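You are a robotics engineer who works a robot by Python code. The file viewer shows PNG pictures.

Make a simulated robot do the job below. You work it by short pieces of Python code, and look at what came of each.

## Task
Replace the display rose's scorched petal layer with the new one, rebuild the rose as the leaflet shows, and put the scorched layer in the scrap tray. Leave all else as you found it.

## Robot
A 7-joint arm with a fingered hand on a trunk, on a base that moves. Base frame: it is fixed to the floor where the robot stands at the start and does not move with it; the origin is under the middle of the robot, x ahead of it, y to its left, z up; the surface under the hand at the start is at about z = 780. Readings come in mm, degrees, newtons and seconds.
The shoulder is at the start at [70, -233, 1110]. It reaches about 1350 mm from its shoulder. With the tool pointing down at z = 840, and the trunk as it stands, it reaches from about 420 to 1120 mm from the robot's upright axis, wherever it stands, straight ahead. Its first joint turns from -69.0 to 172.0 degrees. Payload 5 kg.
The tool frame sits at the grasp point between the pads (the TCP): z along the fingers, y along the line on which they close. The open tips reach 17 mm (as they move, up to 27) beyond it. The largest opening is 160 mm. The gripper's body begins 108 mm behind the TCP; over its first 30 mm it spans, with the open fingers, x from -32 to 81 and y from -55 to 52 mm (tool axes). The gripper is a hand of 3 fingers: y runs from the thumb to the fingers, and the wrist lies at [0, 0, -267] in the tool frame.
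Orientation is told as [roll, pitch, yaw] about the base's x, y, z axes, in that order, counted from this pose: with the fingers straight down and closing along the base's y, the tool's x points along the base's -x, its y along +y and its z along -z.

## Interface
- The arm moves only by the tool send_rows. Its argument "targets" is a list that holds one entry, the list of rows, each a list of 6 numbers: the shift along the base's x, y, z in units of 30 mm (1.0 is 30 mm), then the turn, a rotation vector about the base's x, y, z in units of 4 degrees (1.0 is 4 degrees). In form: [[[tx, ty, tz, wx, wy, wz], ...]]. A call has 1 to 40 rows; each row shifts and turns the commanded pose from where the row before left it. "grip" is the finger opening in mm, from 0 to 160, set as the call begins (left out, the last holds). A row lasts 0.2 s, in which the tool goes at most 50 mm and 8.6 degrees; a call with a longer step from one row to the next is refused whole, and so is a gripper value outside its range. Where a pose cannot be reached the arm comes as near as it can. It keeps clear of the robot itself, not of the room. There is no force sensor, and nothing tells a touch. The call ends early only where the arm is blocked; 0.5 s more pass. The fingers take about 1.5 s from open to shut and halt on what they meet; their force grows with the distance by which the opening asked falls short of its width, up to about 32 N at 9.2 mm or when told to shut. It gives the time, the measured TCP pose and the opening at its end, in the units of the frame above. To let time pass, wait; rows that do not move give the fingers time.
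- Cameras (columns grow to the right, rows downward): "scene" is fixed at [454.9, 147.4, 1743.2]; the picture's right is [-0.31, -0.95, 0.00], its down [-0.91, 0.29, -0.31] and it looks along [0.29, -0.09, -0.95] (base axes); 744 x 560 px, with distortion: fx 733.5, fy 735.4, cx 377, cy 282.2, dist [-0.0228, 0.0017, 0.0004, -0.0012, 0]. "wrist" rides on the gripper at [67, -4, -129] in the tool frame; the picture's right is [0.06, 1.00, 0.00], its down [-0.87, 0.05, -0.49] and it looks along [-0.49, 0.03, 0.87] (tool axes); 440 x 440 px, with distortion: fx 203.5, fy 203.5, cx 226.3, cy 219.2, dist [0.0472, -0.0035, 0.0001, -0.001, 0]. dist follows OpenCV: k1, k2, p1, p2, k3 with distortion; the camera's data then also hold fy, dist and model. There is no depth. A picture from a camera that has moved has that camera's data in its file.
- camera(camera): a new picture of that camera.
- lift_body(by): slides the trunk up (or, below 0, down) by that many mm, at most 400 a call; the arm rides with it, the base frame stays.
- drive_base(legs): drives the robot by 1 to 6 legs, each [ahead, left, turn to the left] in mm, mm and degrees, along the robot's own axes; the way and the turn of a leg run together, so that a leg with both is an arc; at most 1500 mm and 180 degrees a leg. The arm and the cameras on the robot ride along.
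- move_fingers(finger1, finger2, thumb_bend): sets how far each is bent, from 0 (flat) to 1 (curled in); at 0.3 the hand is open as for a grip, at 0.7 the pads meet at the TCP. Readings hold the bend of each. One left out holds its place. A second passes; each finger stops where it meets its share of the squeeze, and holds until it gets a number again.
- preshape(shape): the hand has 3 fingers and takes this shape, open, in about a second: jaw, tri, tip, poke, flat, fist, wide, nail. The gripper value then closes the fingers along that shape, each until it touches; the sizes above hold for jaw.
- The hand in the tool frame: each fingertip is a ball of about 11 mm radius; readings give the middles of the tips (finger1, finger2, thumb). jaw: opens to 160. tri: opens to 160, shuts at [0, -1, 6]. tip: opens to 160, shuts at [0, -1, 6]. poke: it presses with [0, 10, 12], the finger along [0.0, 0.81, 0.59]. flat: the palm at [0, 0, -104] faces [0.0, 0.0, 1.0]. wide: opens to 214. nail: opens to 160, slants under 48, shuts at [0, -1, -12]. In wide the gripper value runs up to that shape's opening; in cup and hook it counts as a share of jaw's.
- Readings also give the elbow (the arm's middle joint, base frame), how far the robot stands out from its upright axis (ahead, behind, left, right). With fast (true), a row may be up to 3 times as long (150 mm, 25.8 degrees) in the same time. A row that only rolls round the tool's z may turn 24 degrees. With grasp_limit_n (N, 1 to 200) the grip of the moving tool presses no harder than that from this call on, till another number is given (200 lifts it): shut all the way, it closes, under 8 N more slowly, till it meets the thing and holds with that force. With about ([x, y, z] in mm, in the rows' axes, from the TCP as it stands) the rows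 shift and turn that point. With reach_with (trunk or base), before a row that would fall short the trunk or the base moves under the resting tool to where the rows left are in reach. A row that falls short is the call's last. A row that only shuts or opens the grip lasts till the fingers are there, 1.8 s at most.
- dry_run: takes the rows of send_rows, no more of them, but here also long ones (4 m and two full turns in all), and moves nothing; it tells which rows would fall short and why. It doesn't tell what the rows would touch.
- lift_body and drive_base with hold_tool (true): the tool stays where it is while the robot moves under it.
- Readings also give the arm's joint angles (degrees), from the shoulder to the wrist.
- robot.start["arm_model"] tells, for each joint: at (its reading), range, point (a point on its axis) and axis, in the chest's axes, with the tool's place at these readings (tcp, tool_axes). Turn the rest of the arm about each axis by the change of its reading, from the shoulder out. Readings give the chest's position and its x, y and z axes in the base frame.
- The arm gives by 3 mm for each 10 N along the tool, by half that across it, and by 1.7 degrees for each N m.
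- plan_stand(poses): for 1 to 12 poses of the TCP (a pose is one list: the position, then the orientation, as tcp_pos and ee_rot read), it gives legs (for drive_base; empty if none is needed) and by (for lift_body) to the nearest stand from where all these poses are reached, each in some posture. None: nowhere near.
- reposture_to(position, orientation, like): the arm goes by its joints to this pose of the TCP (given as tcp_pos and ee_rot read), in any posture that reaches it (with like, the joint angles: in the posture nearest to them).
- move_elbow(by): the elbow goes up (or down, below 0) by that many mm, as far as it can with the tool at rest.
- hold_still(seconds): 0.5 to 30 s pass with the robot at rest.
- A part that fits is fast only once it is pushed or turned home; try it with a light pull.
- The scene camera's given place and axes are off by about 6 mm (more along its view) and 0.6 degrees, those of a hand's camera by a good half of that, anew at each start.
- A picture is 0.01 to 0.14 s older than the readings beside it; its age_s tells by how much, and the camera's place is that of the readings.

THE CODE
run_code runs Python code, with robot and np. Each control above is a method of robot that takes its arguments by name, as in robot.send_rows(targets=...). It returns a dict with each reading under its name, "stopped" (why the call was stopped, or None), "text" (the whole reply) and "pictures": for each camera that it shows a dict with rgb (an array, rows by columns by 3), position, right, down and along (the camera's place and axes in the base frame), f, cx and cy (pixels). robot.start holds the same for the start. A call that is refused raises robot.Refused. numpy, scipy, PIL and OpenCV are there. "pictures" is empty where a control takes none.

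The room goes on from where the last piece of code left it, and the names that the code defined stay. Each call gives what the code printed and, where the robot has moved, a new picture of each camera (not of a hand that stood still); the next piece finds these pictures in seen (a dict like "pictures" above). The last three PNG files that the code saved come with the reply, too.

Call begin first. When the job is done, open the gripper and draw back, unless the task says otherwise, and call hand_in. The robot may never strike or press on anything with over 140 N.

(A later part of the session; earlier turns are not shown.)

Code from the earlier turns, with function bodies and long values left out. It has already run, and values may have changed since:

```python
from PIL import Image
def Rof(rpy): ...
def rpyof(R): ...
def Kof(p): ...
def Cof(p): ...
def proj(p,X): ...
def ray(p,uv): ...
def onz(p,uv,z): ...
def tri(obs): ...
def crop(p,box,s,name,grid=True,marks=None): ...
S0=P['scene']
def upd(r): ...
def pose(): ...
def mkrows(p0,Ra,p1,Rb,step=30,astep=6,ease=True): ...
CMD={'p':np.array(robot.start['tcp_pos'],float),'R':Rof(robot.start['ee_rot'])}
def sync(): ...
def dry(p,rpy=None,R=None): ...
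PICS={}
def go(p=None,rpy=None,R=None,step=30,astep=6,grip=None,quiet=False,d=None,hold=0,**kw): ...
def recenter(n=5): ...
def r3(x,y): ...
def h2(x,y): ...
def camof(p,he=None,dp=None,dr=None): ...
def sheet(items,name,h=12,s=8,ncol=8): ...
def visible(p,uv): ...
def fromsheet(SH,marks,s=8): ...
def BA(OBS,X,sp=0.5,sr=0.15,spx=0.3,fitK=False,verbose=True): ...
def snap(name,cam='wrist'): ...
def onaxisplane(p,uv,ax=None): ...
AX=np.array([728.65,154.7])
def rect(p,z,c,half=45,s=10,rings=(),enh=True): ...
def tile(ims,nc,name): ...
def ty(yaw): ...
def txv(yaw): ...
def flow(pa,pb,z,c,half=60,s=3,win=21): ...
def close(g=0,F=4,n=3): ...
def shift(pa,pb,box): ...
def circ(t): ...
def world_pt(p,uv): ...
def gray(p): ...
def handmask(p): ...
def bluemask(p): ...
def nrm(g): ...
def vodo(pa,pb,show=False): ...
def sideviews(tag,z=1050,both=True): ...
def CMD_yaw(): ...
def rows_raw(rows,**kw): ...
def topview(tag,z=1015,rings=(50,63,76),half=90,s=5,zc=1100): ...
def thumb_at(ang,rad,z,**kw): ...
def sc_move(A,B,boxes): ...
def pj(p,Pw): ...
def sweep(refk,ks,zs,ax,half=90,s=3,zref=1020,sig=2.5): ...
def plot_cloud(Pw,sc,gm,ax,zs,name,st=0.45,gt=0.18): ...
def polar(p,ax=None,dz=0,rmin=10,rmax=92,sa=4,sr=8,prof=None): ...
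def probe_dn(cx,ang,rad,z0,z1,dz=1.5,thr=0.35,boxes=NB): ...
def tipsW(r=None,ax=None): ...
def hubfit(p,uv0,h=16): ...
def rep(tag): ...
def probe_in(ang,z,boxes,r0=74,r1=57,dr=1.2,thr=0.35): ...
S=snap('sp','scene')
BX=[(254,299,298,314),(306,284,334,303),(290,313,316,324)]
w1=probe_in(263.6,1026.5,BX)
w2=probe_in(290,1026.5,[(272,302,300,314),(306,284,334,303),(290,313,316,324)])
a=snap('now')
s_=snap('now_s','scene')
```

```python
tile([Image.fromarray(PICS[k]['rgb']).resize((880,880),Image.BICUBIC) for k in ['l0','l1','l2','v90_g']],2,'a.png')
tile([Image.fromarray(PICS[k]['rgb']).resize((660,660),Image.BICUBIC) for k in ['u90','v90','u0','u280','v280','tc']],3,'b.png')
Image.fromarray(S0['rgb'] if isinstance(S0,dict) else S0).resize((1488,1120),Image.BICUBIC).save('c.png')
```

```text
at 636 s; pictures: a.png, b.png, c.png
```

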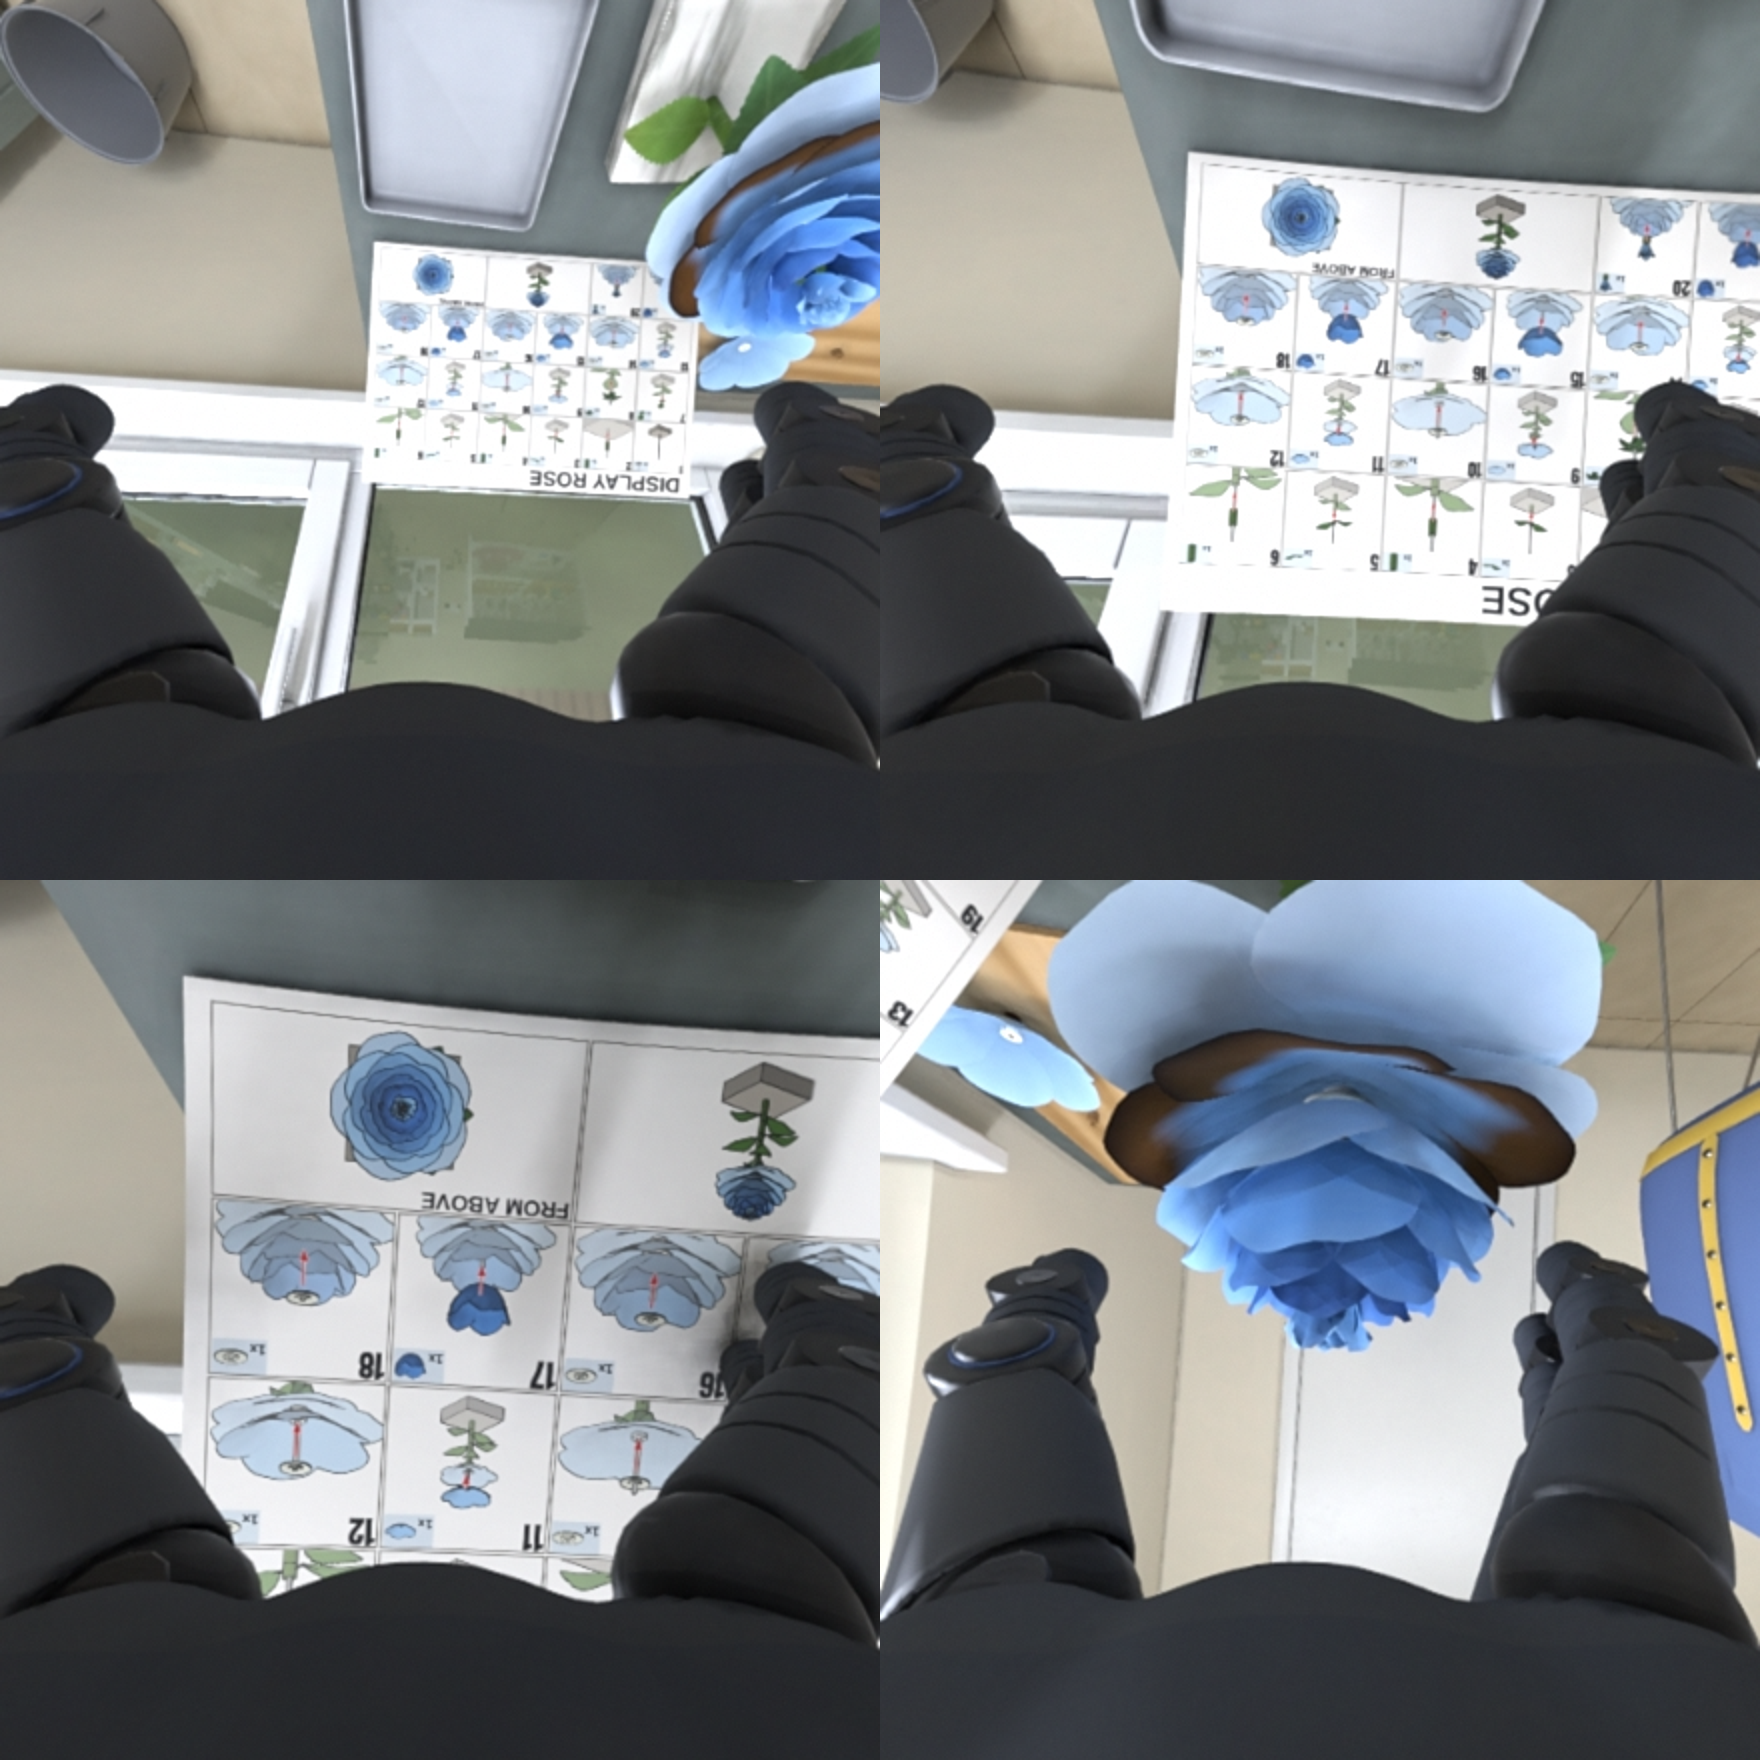

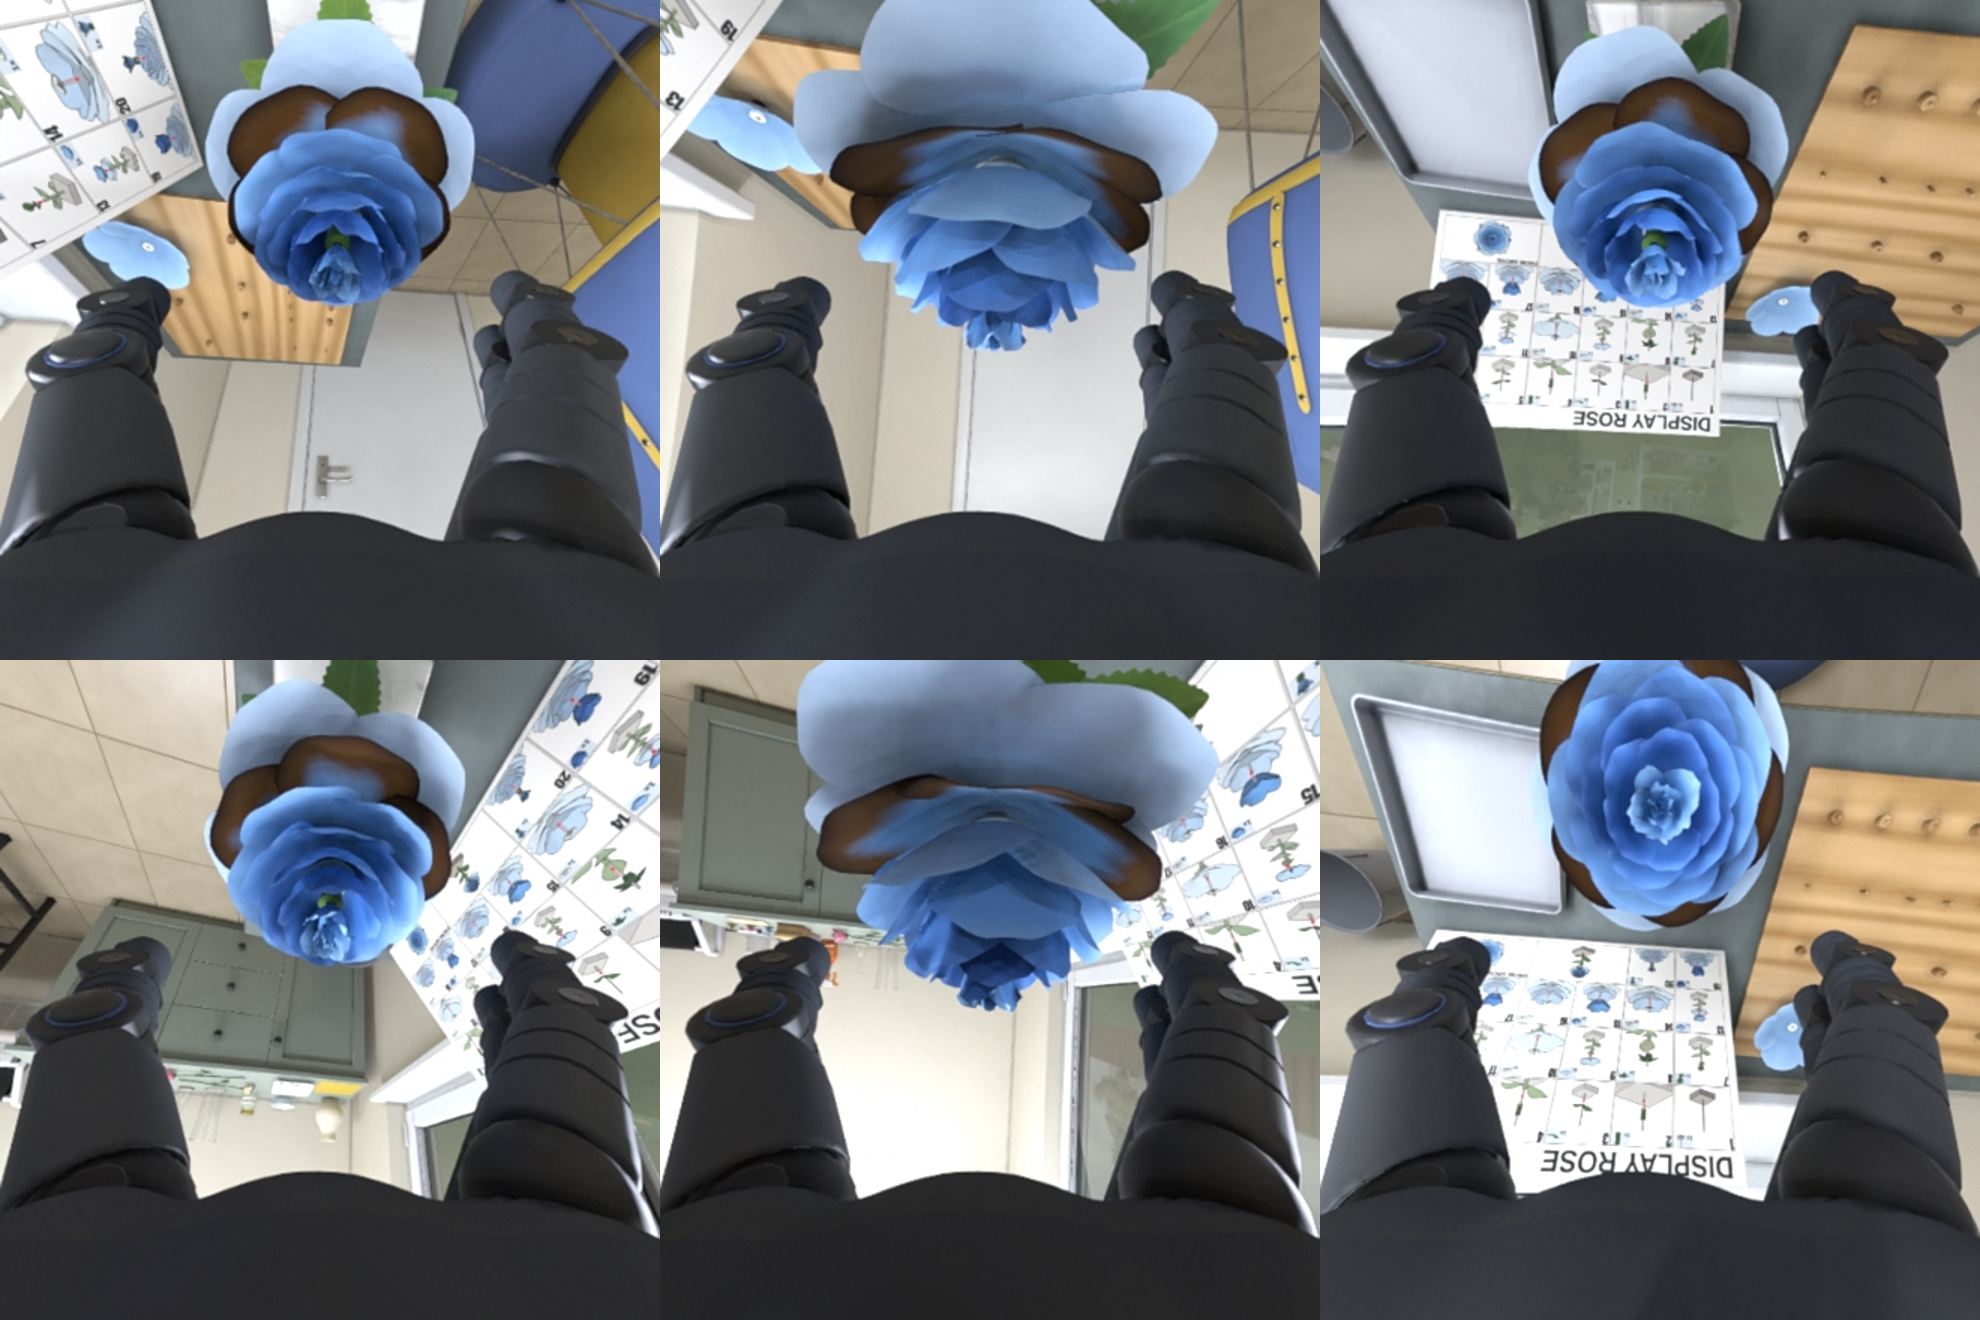

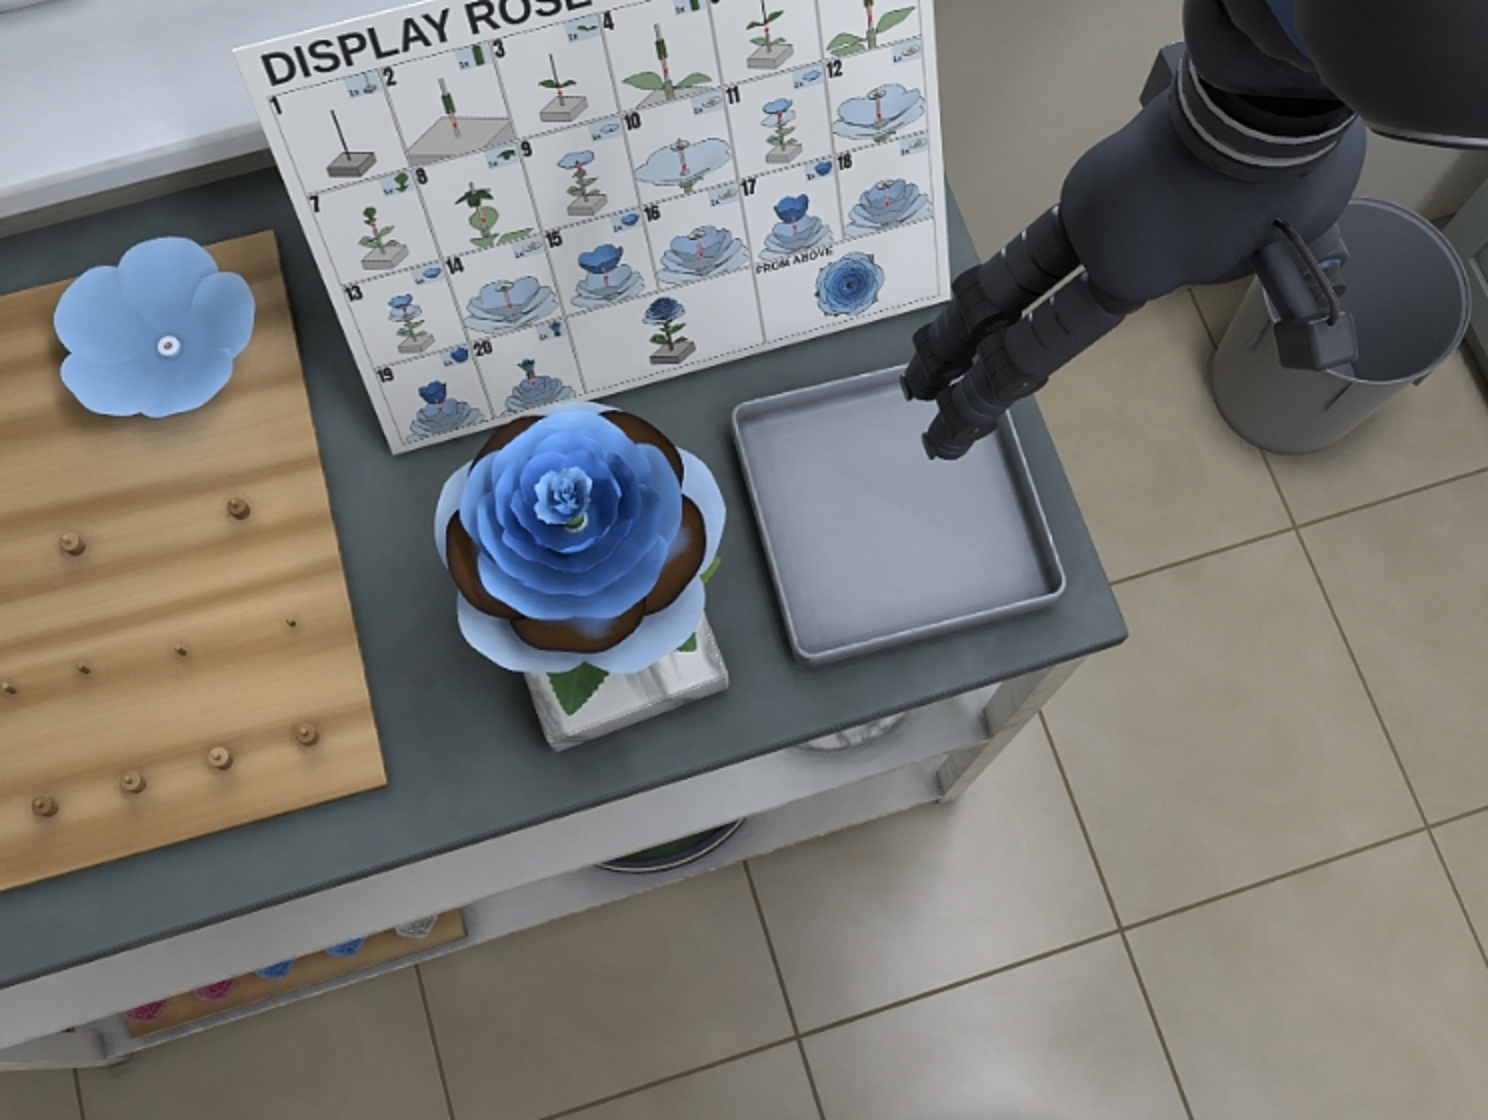

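```python
yaw=-6.4
c=np.r_[AX+np.array([-1,0])+2*ty(yaw)[:2],1055]
go(c,[0,0,yaw],grip=134,hold=3,grasp_limit_n=200)
go([c[0],c[1],1030.5],step=6,hold=2)
p0=snap('q134'); print(tipsW())
ims=[crop(p0,(90,70,350,290),3,None)]
for g in [118,112,108,104,100,96]:
    r=go(grip=g,grasp_limit_n=2,hold=5,quiet=True)
    p=snap('q%d'%g); print(g,r['opening'],r['bend'],tipsW().round(1).tolist(),'L3',shift(p0,p,(190,125,250,150)).round(2),'bud',shift(p0,p,(200,215,240,250)).round(2))
    if g in (108,100,96): ims.append(crop(p,(90,70,350,290),3,None))
    if r['opening']>g+1.0: break
tile(ims,2,'a.png')
```

```text
t 637.5 cmd [ 727.87  156.69 1055.  ] rot [-0.3, 0.0, -6.3] open 132.6 err [0.03 0.91 0.7 ] [-0.3   0.03  0.1 ]
t 639.3 cmd [ 727.87  156.69 1030.5 ] rot [-0.3, 0.0, -6.3] open 132.6 err [ 0.43 -0.89 -1.1 ] [-0.3   0.03  0.1 ]
[[  94.28   80.89 1023.2 ]
 [  73.36   80.47 1024.3 ]
 [ 263.09   77.21 1025.  ]]
118 118.1 [0.4, 0.4, 0.41] [[95.8, 74.0, 1024.9], [72.8, 73.0, 1024.2], [262.5, 69.1, 1025.5]] L3 [-0.18 -0.15  0.99] bud [-0.06 -0.08  1.  ]
112 112.1 [0.42, 0.42, 0.42] [[96.7, 70.3, 1024.7], [71.9, 71.0, 1025.1], [262.7, 65.9, 1024.7]] L3 [-0.15 -0.17  1.  ] bud [-0.07 -0.08  1.  ]
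108 107.4 [0.43, 0.43, 0.43] [[97.7, 68.4, 1024.0], [71.9, 68.2, 1024.0], [262.9, 64.6, 1025.5]] L3 [-0.08 -0.15  1.  ] bud [-0.07 -0.1   1.  ]
104 104.3 [0.44, 0.44, 0.44] [[97.5, 66.1, 1024.4], [71.9, 65.7, 1024.8], [262.4, 61.2, 1025.7]] L3 [-0.2  -0.12  0.99] bud [-0.02 -0.05  1.  ]
100 99.2 [0.46, 0.45, 0.45] [[98.1, 62.0, 1024.7], [71.3, 63.8, 1024.8], [263.3, 59.6, 1025.2]] L3 [-0.11  0.4   0.99] bud [-0.21 -0.18  0.99]
96 97.9 [0.46, 0.45, 0.45] [[98.1, 62.0, 1024.7], [70.8, 63.1, 1024.5], [263.1, 58.7, 1025.3]] L3 [-0.41  0.41  0.99] bud [-0.28 -0.27  0.99]
at 649 s; pictures: scene, wrist, a.png
```

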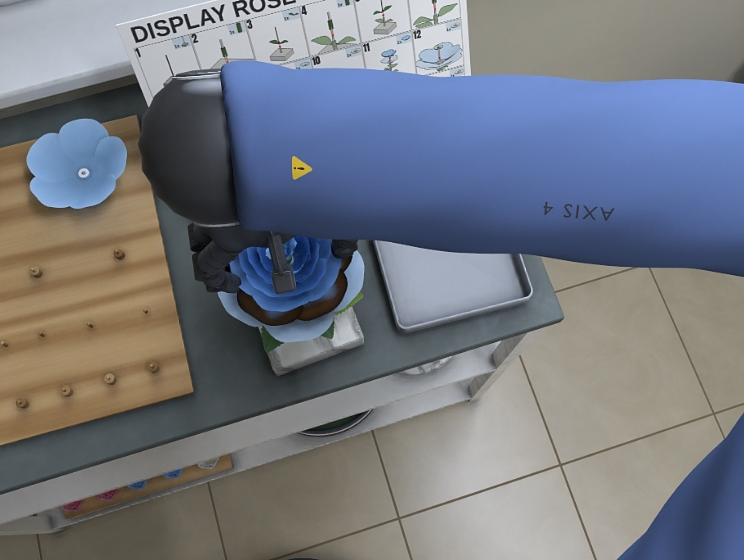

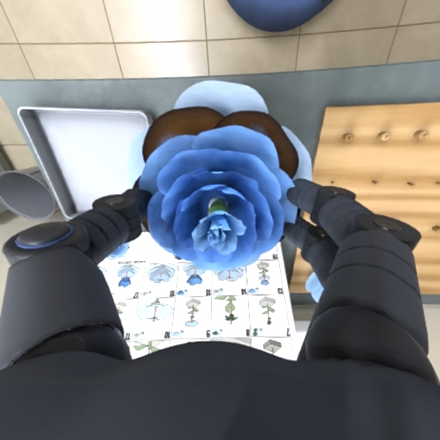

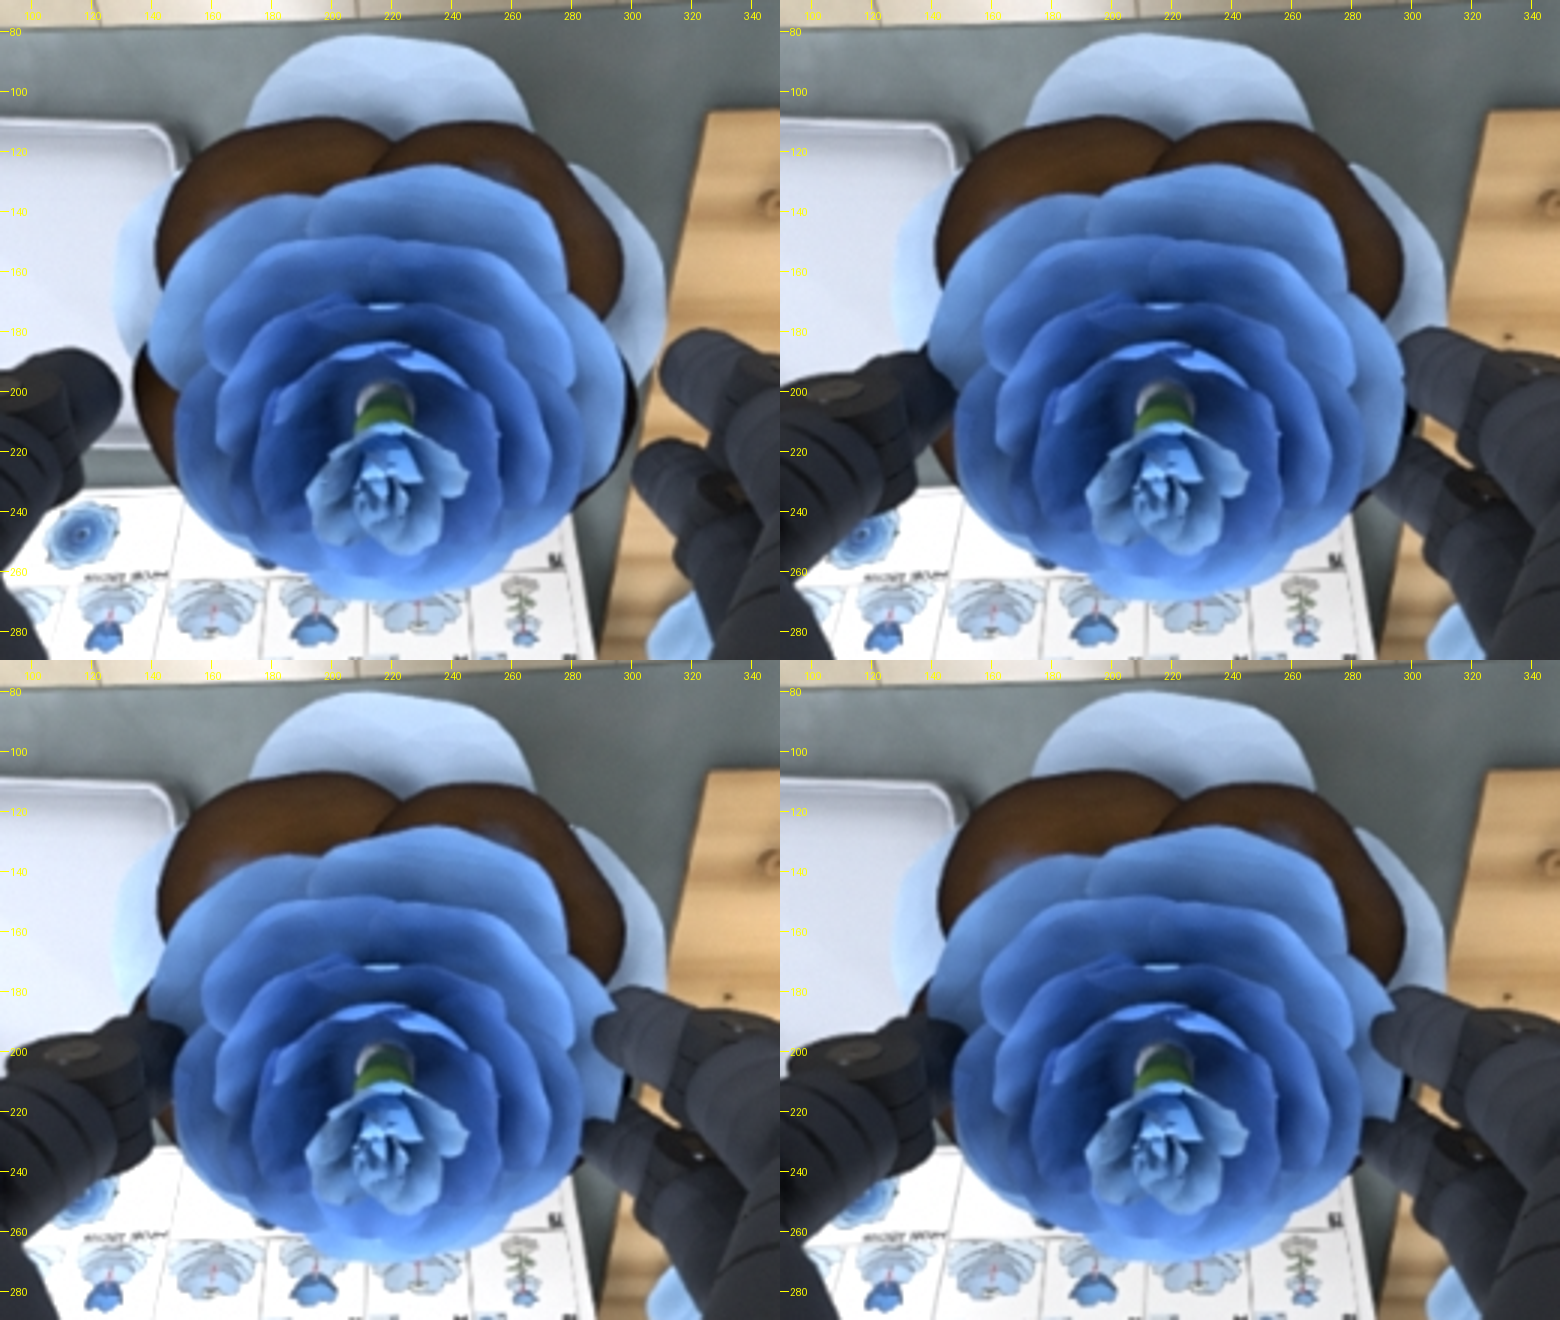

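```python
r=go(grip=90,grasp_limit_n=3,hold=5,quiet=True); print(r['opening'])
p0=snap('h0'); s0_=snap('hs0','scene')
ims=[crop(p0,(90,70,350,290),3,None)]
for i,dz in enumerate([2,2,2]):
    r=go(d=[0,0,dz],step=1,hold=2,quiet=True)
    p=snap('h%d'%(i+1)); s=snap('hs%d'%(i+1),'scene')
    print(CMD['p'][2],r['opening'],'vodo',vodo(p0,p)[0].round(2),'L3',shift(p0,p,(190,125,250,150)).round(2),'L4',shift(p0,p,(170,145,270,168)).round(2),'bud',shift(p0,p,(200,215,240,250)).round(2),'cap',shift(p0,p,(205,195,230,212)).round(2),'L2',shift(p0,p,(160,103,280,120)).round(2))
    ims.append(crop(p,(90,70,350,290),3,None))
tile(ims,2,'a.png')
```

```text
86.7
1032.5 89.2 vodo [ 0.19  0.17 -0.08  0.06 -0.02 -0.01] L3 [0.05 0.46 0.99] L4 [-0.44  0.29  0.99] bud [-0.08 -1.78  0.99] cap [-0.06 -1.21  0.95] L2 [-0.28 -0.02  1.  ]
1034.5 89.2 vodo [-0.69  0.19 -0.04  0.03 -0.02 -0.  ] L3 [-0.74  1.01  0.98] L4 [-0.3   0.97  0.98] bud [ 0.07 -2.37  0.97] cap [ 0.28 -1.43  0.92] L2 [-0.26  1.06  0.99]
1036.5 89.2 vodo [-0.01 -0.05 -0.46  0.05 -0.01 -0.  ] L3 [-0.68 -0.35  0.98] L4 [ 0.17 -0.32  0.97] bud [ 0.29 -4.46  0.96] cap [ 0.81 -3.19  0.92] L2 [0.07 0.05 0.99]
at 654 s; pictures: scene, wrist, a.png
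```

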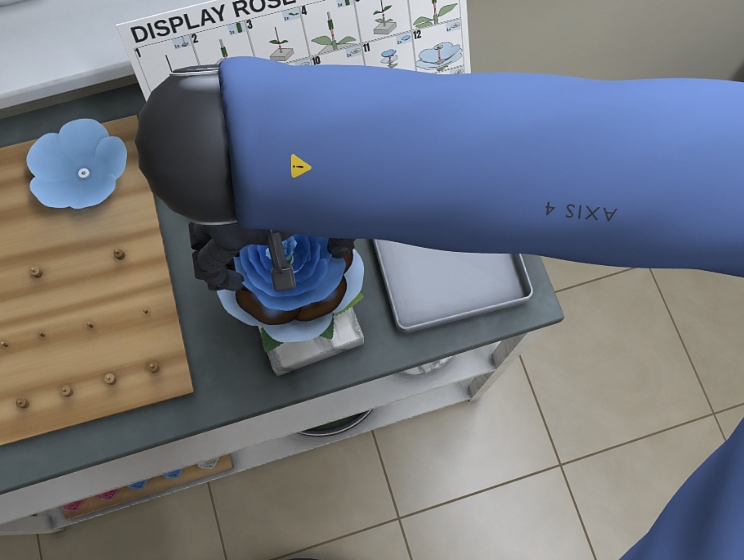

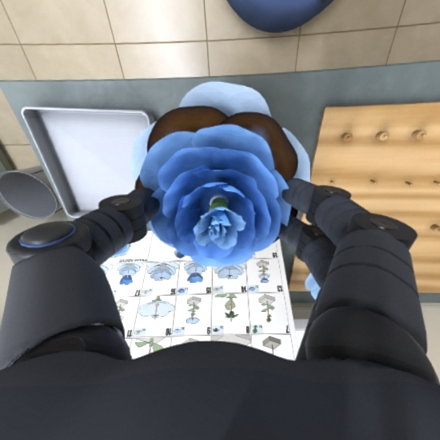

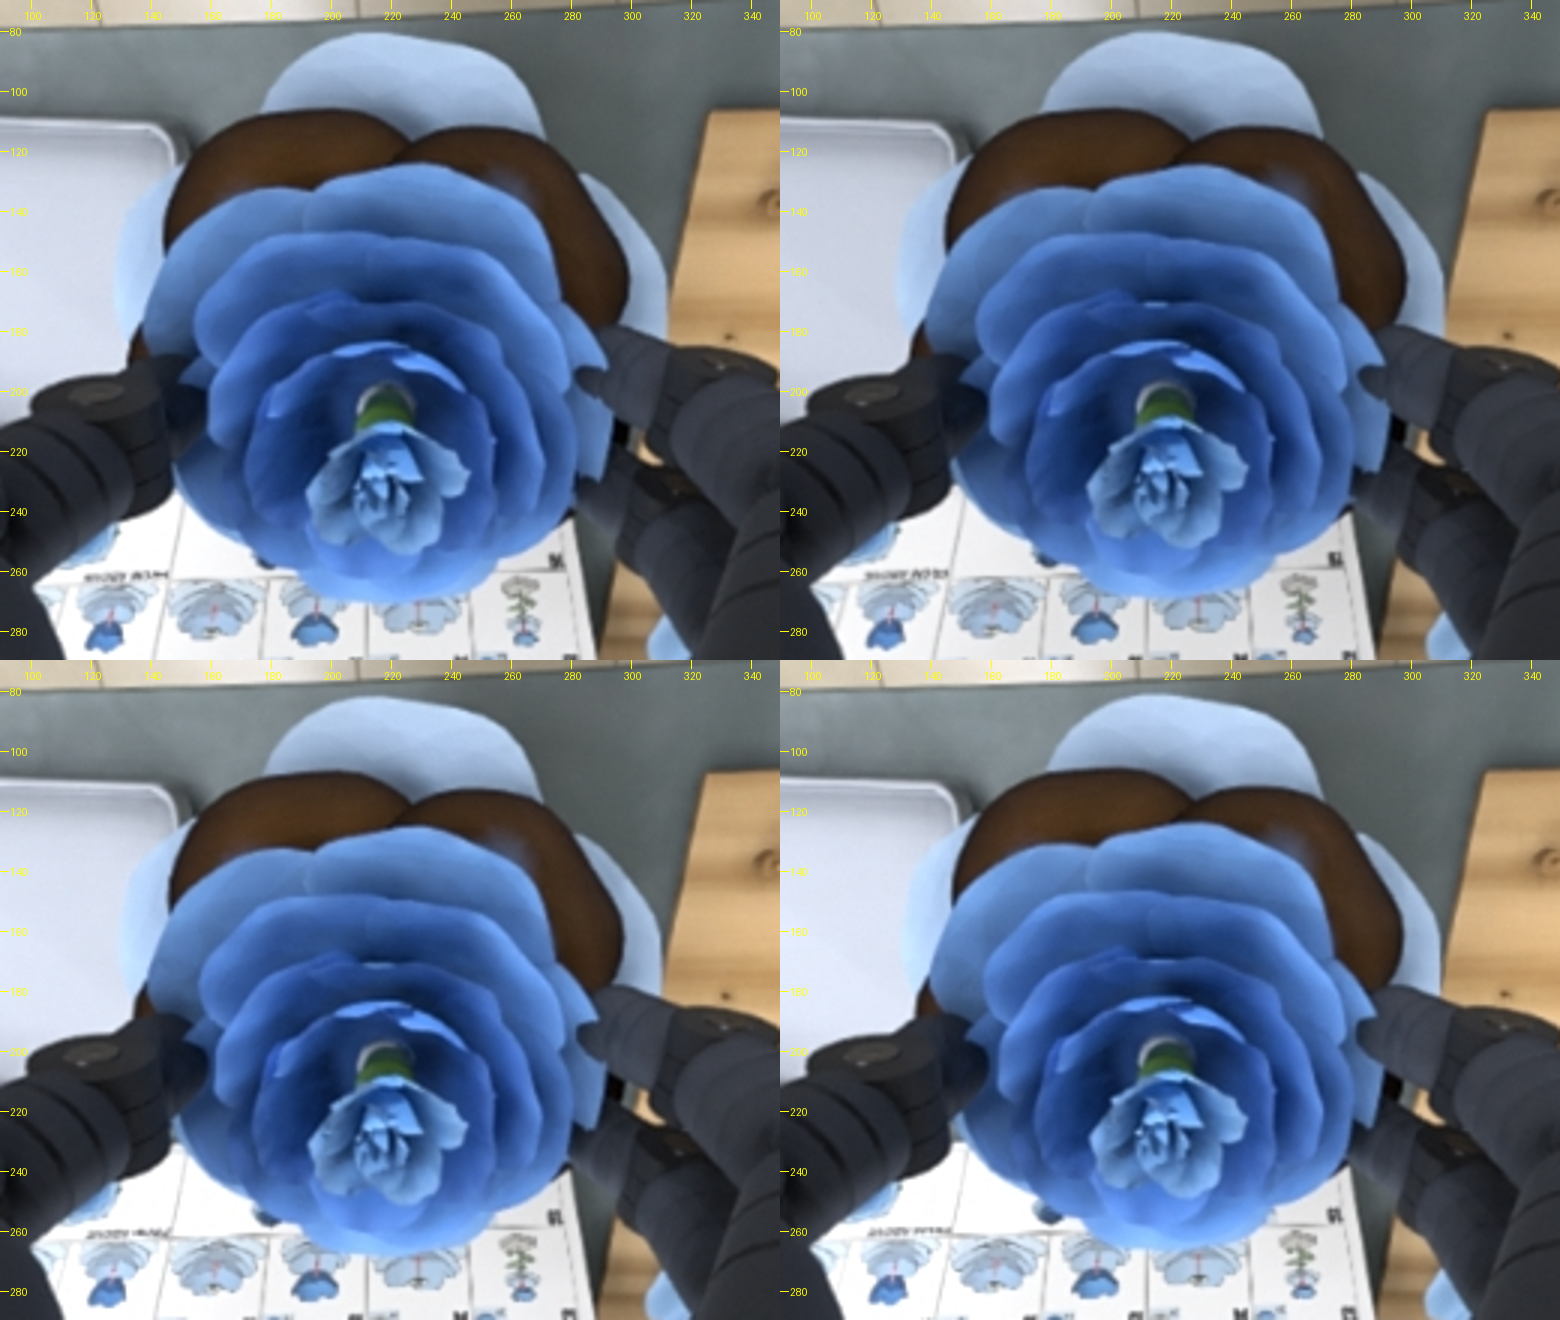

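```python
go(grip=130,grasp_limit_n=200,hold=5,quiet=True)
go(d=[0,0,60],step=15)
ks=['h_jaw_48','h_jaw_15','h_nail_48','h_nail_15']
tile([crop(PICS[k],(120,130,330,340),4,None) for k in ks],2,'a.png')
ims=[]
for k in ['side_jaw_130','side_jaw_80','side_jaw_50','side_jaw_28','side_nail_48','side_nail_25']:
    p=PICS[k]; uv=proj(p,np.array([p['cp']]))[0]; u,v=int(uv[0]),int(uv[1]); print(k,p['cam'],p['tips'].tolist(),p['cp'],rpyof(p['cR']))
    ims.append(crop(p,(u-80,v-80,u+80,v+80),4,None))
tile(ims,3,'b.png')
```

```text
t 657.4 cmd [ 727.87  156.69 1096.5 ] rot [-0.3, 0.0, -6.3] open 128.0 err [ 0.53 -0.59 -0.7 ] [-0.3   0.03  0.1 ]
side_jaw_130 scene [[15.1, 75.5, 5.7], [-15.3, 75.5, 6.4], [-0.3, -76.4, 5.1]] [ 566.24  111.68 1381.64] [-90.01 -72.08 162.21]
side_jaw_80 scene [[14.8, 49.4, 5.5], [-15.7, 49.6, 5.6], [-0.1, -51.4, 4.6]] [ 566.24  111.68 1381.64] [-90.01 -72.08 162.21]
side_jaw_50 scene [[15.1, 34.2, 6.5], [-15.1, 34.7, 6.3], [-0.3, -37.5, 5.1]] [ 566.24  111.68 1381.64] [-90.01 -72.08 162.21]
side_jaw_28 scene [[15.2, 24.1, 6.4], [-15.0, 24.2, 5.9], [-0.6, -26.0, 5.0]] [ 566.24  111.68 1381.64] [-90.01 -72.08 162.21]
side_nail_48 scene [[15.7, 34.2, -12.1], [-14.5, 34.7, -11.8], [0.3, -35.8, -12.6]] [ 566.24  111.68 1381.64] [-90.01 -72.08 162.21]
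side_nail_25 scene [[15.0, 23.0, -12.0], [-14.5, 22.9, -12.5], [-0.4, -23.2, -13.1]] [ 566.24  111.68 1381.64] [-90.01 -72.08 162.21]
at 657 s; pictures: scene, wrist, a.png, b.png
```

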